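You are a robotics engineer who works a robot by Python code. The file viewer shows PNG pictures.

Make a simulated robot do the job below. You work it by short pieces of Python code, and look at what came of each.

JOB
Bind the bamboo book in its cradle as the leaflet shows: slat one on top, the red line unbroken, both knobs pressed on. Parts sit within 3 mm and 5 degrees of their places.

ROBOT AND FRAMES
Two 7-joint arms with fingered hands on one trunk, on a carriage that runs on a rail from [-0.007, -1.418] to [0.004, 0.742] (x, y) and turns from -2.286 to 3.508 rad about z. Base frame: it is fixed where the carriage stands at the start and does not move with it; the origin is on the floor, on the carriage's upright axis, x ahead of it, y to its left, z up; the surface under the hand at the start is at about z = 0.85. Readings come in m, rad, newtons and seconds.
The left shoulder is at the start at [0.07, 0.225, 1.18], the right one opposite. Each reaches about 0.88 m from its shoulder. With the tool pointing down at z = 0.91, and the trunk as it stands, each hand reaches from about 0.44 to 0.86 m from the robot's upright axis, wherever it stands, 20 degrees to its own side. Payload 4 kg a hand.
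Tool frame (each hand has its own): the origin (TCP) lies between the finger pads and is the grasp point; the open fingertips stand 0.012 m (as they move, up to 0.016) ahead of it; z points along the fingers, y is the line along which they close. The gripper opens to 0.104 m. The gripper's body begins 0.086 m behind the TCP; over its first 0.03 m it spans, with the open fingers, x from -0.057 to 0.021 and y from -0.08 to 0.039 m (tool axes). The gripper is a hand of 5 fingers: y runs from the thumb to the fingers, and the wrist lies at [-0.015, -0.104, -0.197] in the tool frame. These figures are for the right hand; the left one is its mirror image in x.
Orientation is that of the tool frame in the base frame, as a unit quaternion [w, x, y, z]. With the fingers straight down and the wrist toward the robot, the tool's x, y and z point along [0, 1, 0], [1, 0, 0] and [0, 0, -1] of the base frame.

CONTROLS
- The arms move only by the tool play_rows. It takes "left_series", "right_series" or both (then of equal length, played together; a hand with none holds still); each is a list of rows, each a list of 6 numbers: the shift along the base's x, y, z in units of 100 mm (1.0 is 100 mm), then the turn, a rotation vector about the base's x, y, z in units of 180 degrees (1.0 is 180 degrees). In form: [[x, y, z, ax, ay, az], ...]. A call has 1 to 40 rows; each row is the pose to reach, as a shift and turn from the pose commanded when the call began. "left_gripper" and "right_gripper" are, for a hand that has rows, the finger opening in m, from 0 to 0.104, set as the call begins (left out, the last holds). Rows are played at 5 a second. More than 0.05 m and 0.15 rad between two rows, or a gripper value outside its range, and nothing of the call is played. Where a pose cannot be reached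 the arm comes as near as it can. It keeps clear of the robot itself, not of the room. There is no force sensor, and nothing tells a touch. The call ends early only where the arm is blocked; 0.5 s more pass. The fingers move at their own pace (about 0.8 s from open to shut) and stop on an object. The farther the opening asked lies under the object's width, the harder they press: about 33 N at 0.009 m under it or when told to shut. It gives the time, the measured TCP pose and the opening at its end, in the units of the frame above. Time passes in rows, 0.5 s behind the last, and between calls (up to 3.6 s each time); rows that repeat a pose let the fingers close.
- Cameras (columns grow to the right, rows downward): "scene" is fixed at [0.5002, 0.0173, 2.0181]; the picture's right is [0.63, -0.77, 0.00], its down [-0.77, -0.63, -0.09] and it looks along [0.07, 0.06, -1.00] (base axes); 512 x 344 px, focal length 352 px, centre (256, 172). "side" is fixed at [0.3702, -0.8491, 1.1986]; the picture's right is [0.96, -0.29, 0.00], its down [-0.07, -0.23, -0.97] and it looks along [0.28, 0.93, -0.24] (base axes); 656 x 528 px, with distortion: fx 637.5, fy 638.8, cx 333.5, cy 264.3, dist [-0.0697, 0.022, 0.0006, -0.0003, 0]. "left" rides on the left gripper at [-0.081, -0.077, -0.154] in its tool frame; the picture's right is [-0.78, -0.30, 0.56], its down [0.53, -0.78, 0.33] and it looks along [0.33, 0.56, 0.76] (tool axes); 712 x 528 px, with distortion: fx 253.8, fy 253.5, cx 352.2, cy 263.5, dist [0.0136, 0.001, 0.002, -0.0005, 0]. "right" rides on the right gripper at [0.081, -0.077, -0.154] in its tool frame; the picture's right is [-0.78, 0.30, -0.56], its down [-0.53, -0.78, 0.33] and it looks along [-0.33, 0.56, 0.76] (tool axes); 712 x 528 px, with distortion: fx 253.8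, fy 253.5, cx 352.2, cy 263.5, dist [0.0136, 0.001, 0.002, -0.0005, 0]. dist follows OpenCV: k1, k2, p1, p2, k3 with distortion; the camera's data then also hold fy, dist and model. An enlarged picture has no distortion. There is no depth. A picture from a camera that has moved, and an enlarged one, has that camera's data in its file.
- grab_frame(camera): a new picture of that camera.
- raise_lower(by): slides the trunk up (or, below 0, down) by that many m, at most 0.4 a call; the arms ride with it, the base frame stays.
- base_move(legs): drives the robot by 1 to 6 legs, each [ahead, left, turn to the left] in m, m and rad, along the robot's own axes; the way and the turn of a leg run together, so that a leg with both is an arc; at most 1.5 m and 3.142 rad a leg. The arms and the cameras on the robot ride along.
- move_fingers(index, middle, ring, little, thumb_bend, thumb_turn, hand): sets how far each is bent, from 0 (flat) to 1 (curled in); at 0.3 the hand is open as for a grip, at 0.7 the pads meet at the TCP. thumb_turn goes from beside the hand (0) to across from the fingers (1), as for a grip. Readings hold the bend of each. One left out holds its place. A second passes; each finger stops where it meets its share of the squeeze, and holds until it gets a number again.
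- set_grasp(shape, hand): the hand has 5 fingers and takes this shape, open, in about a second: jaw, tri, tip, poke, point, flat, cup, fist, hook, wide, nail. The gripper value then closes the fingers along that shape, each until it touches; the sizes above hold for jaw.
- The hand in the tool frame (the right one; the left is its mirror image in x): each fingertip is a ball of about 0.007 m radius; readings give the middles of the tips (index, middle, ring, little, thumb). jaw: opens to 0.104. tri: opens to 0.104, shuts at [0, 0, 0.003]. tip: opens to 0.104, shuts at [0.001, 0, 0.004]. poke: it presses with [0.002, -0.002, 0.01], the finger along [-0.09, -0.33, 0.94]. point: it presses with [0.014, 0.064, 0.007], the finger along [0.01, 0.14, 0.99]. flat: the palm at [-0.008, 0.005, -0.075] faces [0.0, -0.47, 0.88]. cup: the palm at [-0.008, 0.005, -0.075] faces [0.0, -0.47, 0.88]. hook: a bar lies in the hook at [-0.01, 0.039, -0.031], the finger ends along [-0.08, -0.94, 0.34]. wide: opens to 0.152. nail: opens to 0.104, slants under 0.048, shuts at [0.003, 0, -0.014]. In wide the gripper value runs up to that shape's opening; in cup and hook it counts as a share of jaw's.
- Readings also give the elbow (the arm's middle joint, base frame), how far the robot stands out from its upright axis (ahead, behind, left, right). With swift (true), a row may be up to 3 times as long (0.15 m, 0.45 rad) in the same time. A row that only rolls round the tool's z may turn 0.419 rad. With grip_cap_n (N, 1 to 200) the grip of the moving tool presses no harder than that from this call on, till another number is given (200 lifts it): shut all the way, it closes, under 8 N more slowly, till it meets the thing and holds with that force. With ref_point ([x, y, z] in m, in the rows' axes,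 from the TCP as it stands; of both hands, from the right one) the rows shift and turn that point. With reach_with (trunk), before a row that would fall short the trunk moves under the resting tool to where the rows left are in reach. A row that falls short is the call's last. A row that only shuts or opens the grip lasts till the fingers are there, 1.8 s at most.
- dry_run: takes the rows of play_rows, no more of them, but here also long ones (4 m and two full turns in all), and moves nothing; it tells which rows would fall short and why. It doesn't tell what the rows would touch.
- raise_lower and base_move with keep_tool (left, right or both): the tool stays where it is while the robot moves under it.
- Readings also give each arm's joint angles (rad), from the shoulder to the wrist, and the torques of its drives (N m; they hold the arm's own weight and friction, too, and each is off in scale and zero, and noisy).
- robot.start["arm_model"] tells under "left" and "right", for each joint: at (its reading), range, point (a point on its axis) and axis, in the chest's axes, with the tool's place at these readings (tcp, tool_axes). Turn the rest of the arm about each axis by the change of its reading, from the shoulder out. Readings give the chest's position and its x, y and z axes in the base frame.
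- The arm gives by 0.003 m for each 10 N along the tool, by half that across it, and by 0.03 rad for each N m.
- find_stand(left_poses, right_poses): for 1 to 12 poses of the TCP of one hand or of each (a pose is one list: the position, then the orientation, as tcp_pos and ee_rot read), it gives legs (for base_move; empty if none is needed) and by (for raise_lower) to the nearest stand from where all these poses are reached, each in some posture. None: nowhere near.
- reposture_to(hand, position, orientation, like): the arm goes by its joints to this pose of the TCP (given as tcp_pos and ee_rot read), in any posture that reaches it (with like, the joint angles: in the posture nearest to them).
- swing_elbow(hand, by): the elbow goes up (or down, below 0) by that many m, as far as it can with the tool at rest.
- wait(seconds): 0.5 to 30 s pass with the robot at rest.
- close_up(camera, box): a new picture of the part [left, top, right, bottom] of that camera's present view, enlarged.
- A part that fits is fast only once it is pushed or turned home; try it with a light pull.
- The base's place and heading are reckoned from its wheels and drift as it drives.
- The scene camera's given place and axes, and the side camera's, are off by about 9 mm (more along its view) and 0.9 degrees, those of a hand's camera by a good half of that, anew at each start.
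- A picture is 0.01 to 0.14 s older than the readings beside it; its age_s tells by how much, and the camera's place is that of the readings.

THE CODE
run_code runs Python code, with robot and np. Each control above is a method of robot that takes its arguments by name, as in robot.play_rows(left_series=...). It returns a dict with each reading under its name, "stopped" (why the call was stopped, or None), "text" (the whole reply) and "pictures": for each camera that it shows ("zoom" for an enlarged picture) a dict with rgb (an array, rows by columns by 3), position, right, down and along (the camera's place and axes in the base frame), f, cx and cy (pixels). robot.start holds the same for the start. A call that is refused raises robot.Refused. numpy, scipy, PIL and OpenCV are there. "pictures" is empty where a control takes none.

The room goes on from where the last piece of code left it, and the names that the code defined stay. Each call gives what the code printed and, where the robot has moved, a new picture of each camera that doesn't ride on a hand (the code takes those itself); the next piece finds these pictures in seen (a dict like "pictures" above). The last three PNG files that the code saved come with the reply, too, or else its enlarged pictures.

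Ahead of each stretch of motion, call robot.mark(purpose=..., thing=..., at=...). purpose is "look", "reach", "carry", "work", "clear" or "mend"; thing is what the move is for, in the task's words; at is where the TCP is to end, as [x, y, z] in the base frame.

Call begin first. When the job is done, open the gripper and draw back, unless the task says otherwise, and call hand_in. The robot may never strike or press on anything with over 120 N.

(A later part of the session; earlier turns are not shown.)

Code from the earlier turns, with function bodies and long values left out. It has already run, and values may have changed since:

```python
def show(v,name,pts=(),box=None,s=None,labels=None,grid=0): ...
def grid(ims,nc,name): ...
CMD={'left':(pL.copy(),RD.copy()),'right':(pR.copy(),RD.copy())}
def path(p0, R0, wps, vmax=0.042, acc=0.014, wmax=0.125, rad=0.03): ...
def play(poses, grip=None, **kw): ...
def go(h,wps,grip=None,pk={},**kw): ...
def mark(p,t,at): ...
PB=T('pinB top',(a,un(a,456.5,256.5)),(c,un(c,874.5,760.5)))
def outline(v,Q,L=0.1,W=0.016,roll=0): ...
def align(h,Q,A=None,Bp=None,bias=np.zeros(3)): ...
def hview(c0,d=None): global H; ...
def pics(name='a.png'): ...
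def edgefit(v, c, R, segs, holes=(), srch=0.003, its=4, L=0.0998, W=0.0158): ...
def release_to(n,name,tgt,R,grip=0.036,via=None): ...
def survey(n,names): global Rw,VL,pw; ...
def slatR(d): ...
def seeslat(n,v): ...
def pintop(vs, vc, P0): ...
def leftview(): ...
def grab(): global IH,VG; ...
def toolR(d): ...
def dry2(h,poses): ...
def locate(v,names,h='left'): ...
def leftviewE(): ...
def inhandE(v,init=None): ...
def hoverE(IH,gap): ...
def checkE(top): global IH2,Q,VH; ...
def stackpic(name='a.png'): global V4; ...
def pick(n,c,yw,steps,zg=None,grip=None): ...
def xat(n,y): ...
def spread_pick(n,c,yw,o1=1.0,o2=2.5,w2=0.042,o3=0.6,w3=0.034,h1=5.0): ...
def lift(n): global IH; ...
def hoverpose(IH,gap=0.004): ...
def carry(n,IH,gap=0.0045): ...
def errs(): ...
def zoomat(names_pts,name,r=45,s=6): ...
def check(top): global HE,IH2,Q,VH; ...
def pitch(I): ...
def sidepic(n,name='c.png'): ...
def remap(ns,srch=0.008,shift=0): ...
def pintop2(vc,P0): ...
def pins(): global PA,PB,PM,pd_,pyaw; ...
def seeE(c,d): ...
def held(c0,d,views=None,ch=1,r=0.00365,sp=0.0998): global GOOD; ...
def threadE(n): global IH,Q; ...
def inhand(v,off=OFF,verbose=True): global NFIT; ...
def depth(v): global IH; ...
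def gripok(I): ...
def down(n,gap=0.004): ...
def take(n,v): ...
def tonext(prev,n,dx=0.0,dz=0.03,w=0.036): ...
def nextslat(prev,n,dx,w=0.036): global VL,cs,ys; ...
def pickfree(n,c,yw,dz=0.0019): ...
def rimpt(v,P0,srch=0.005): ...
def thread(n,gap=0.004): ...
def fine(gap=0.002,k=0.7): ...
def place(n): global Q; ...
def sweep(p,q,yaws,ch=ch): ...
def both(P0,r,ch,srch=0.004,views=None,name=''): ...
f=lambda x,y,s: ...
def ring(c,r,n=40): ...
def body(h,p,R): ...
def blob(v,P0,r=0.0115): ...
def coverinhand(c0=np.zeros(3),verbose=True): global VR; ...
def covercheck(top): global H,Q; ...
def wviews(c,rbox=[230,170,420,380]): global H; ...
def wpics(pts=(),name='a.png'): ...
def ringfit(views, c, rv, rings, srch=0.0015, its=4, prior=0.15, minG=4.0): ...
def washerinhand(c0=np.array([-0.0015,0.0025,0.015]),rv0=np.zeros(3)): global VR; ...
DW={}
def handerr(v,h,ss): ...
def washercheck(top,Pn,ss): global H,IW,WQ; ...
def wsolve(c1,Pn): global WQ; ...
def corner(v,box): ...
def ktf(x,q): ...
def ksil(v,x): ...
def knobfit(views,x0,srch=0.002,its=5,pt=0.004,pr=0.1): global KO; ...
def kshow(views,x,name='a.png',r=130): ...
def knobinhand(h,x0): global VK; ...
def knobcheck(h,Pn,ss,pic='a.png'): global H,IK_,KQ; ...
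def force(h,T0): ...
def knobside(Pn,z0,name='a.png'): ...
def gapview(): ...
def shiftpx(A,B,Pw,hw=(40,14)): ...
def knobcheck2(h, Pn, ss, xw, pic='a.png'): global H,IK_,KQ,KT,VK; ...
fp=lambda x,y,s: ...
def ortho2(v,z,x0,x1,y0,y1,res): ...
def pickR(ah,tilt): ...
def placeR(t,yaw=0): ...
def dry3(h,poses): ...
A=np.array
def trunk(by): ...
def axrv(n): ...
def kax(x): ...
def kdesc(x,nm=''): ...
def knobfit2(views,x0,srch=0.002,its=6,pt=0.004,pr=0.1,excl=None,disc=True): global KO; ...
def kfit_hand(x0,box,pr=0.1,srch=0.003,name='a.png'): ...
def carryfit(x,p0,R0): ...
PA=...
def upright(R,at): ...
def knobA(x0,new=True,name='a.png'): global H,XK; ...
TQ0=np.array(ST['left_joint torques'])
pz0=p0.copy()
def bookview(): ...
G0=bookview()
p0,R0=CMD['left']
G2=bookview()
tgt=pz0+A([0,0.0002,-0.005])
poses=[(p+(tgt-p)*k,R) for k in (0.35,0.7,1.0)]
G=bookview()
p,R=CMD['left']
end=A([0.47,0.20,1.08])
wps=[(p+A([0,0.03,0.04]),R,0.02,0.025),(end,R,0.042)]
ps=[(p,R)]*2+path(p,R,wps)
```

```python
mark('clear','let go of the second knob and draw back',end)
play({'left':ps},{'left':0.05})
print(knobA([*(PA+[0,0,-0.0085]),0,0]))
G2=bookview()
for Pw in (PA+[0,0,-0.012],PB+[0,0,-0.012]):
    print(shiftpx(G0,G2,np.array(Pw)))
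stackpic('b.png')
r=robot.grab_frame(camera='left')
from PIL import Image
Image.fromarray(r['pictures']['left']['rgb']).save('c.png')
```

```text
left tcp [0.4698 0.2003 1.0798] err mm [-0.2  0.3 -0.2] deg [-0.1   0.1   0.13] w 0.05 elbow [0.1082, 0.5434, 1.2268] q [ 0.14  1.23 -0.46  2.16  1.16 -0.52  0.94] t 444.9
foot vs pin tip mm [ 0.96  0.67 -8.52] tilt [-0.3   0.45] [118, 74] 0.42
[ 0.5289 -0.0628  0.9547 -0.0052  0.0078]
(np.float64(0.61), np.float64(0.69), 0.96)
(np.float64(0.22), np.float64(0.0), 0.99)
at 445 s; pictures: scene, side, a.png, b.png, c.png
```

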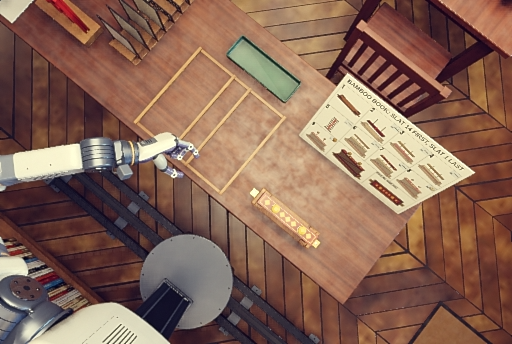

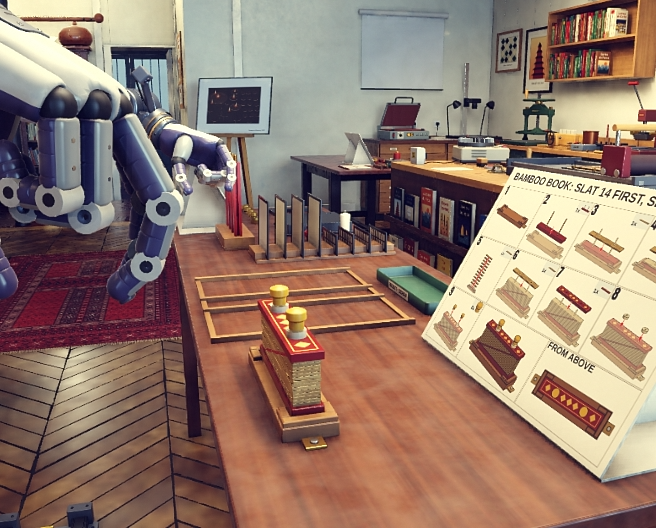

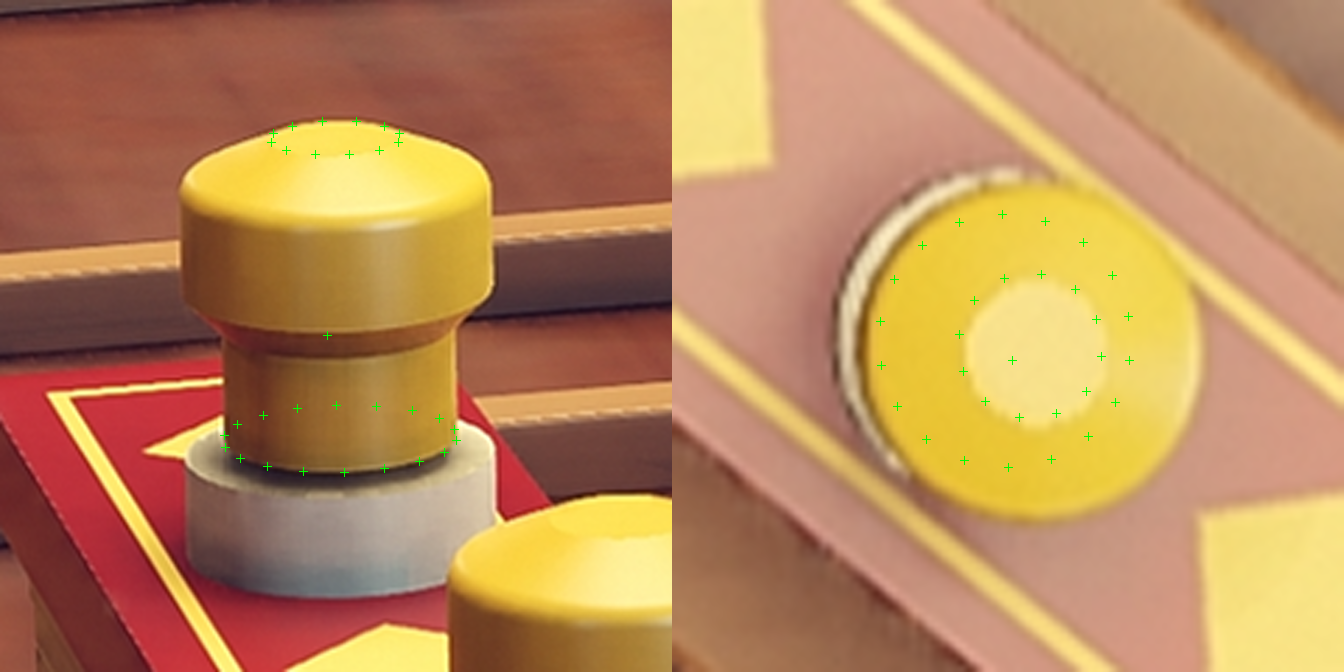

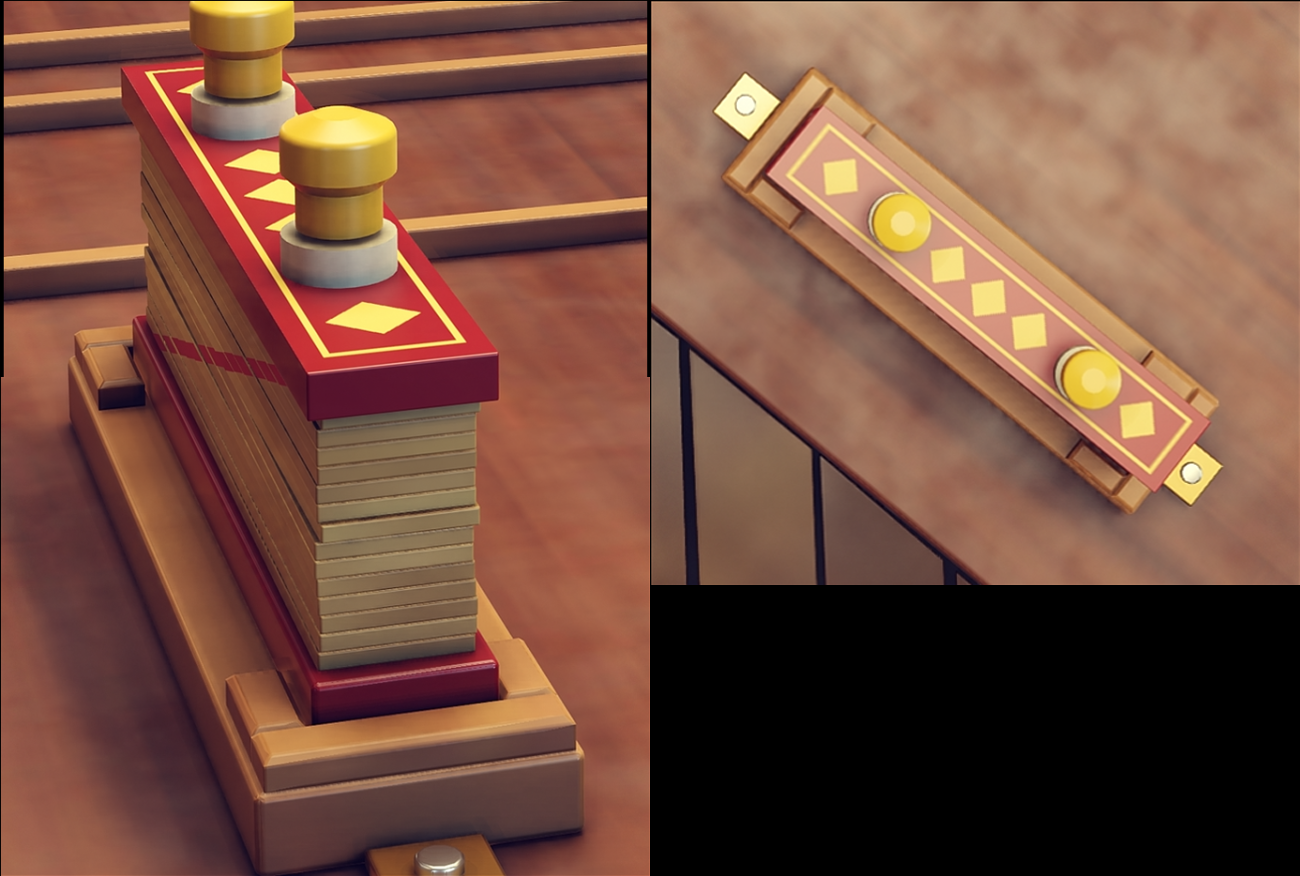

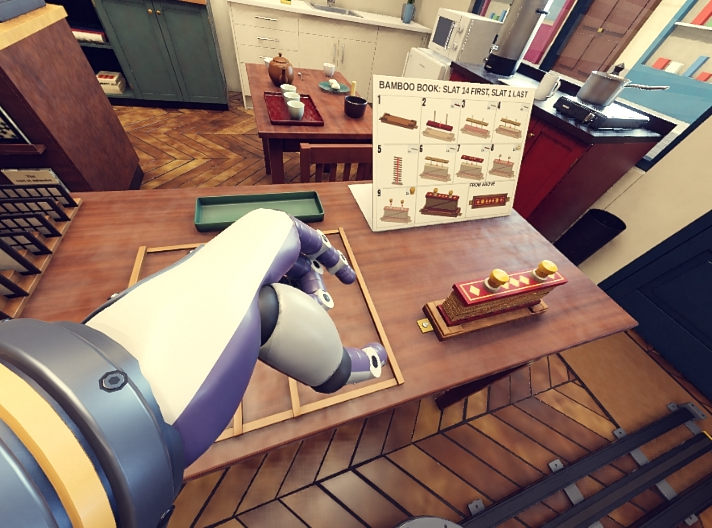

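```python
r=robot.close_up(camera='left',box=[410,245,580,355]); Image.fromarray(r['pictures']['zoom']['rgb']).save('a.png')
r=robot.close_up(camera='left',box=[365,65,545,240]); Image.fromarray(r['pictures']['zoom']['rgb']).save('b.png')
r=robot.grab_frame(camera='right'); Image.fromarray(r['pictures']['right']['rgb']).save('c.png')
```

```text
at 445 s; pictures: a.png, b.png, c.png
```

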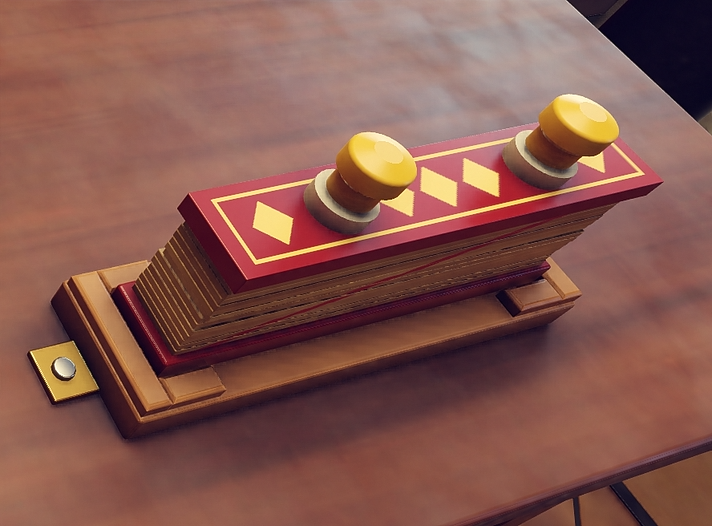

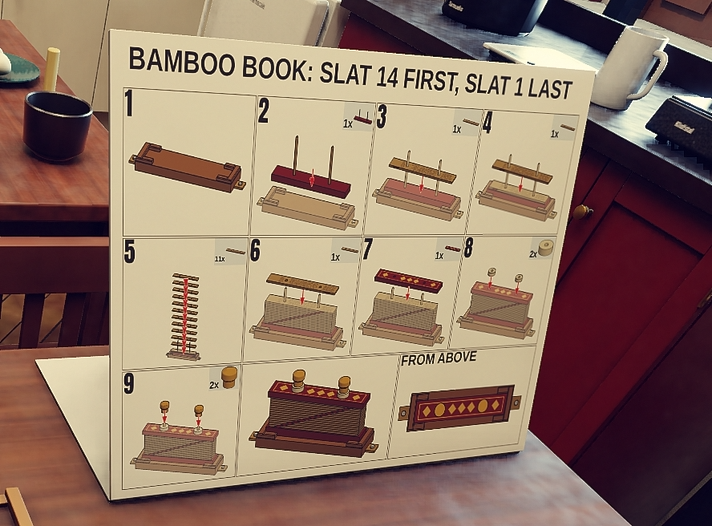

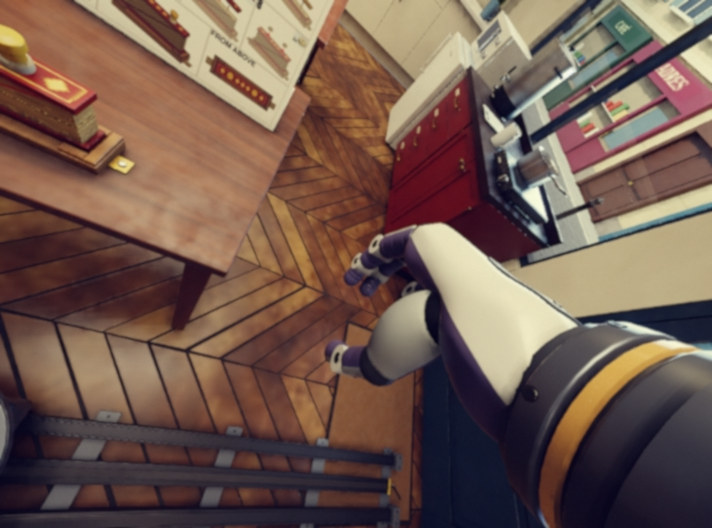

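```python
r=robot.close_up(camera='left',box=[450,280,565,335]); im=r['pictures']['zoom']['rgb']
im=np.clip(255*(im/255.)**0.6,0,255).astype(np.uint8)
Image.fromarray(im).resize((im.shape[1]*2,im.shape[0]*2),Image.LANCZOS).save('a.png')
r=robot.close_up(camera='side',box=[245,325,335,425]); im=r['pictures']['zoom']['rgb']
im=np.clip(255*(im/255.)**0.7,0,255).astype(np.uint8)
Image.fromarray(im).resize((im.shape[1]*2,im.shape[0]*2),Image.LANCZOS).save('b.png')
```

```text
at 445 s; pictures: a.png, b.png
```

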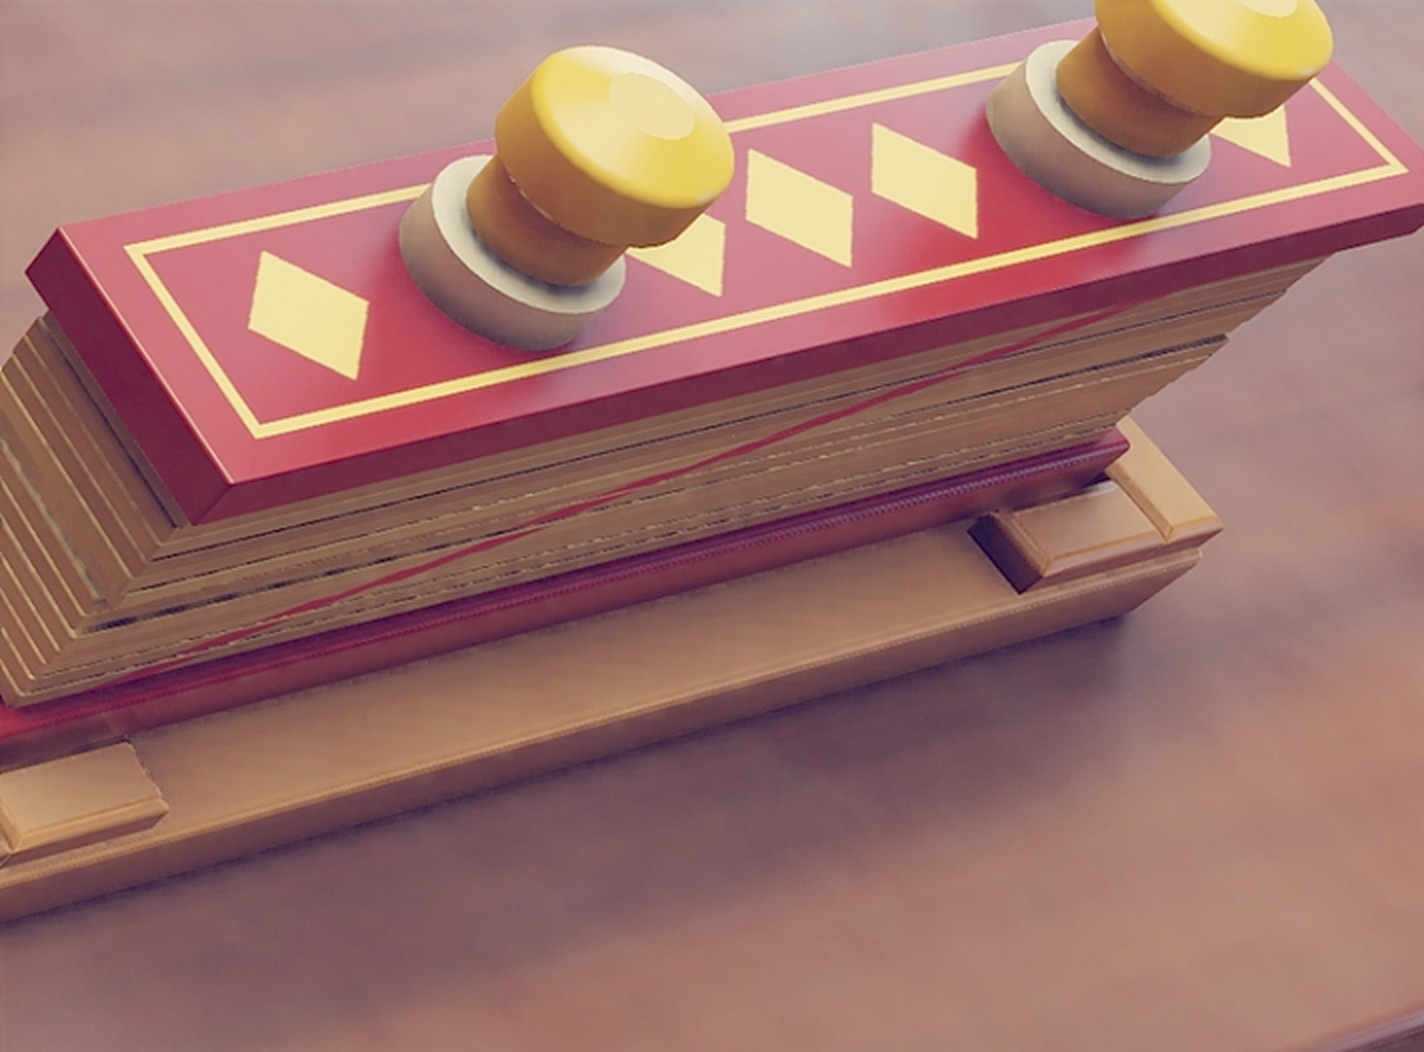

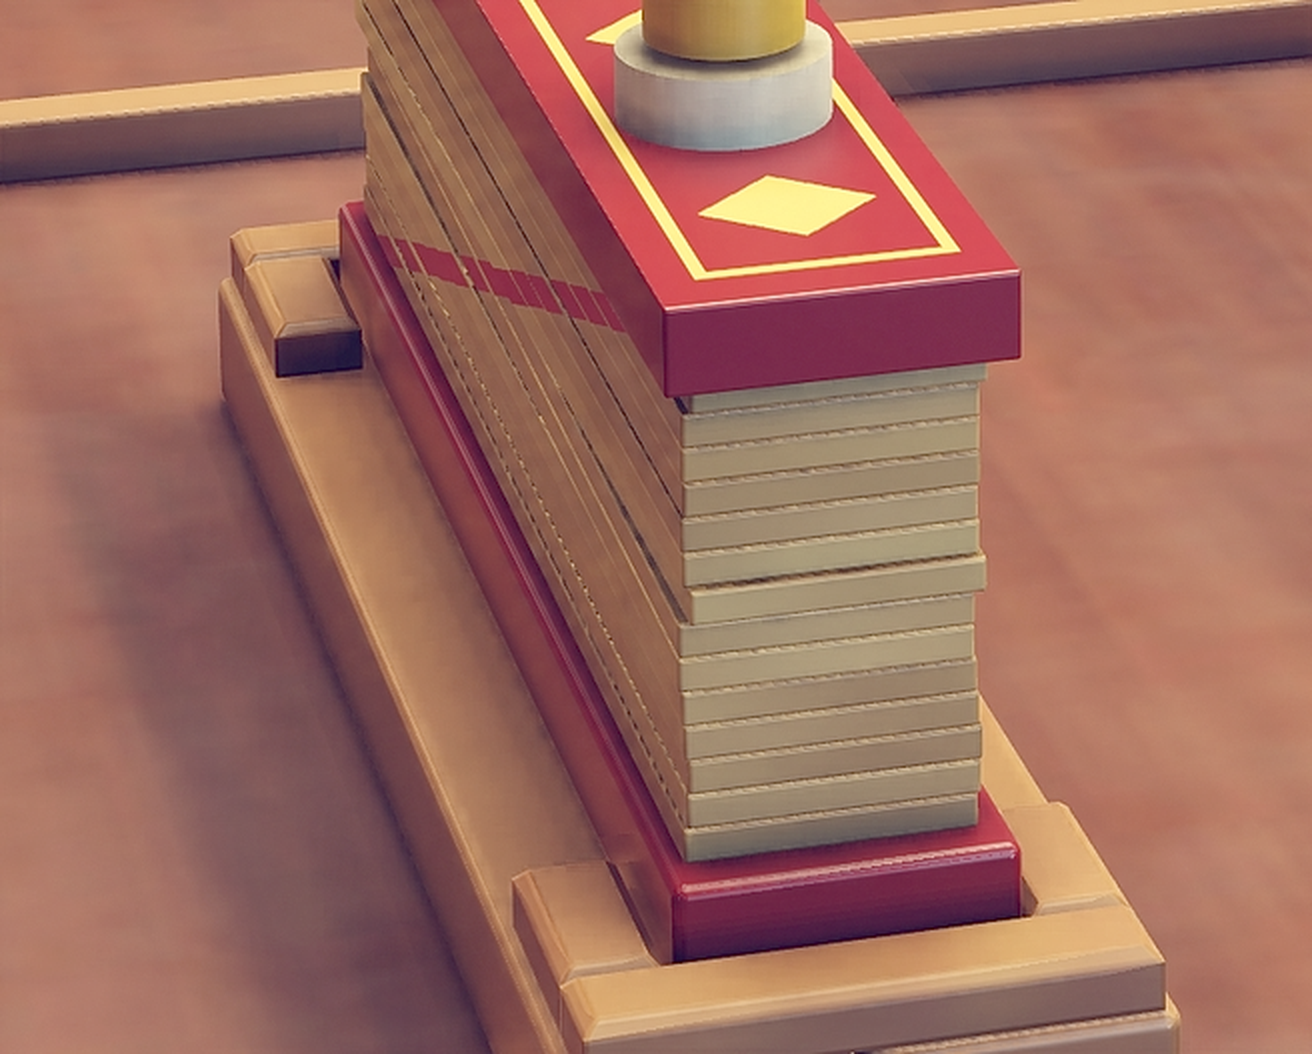

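Request:
hand_in()

```text
Handed in.
```

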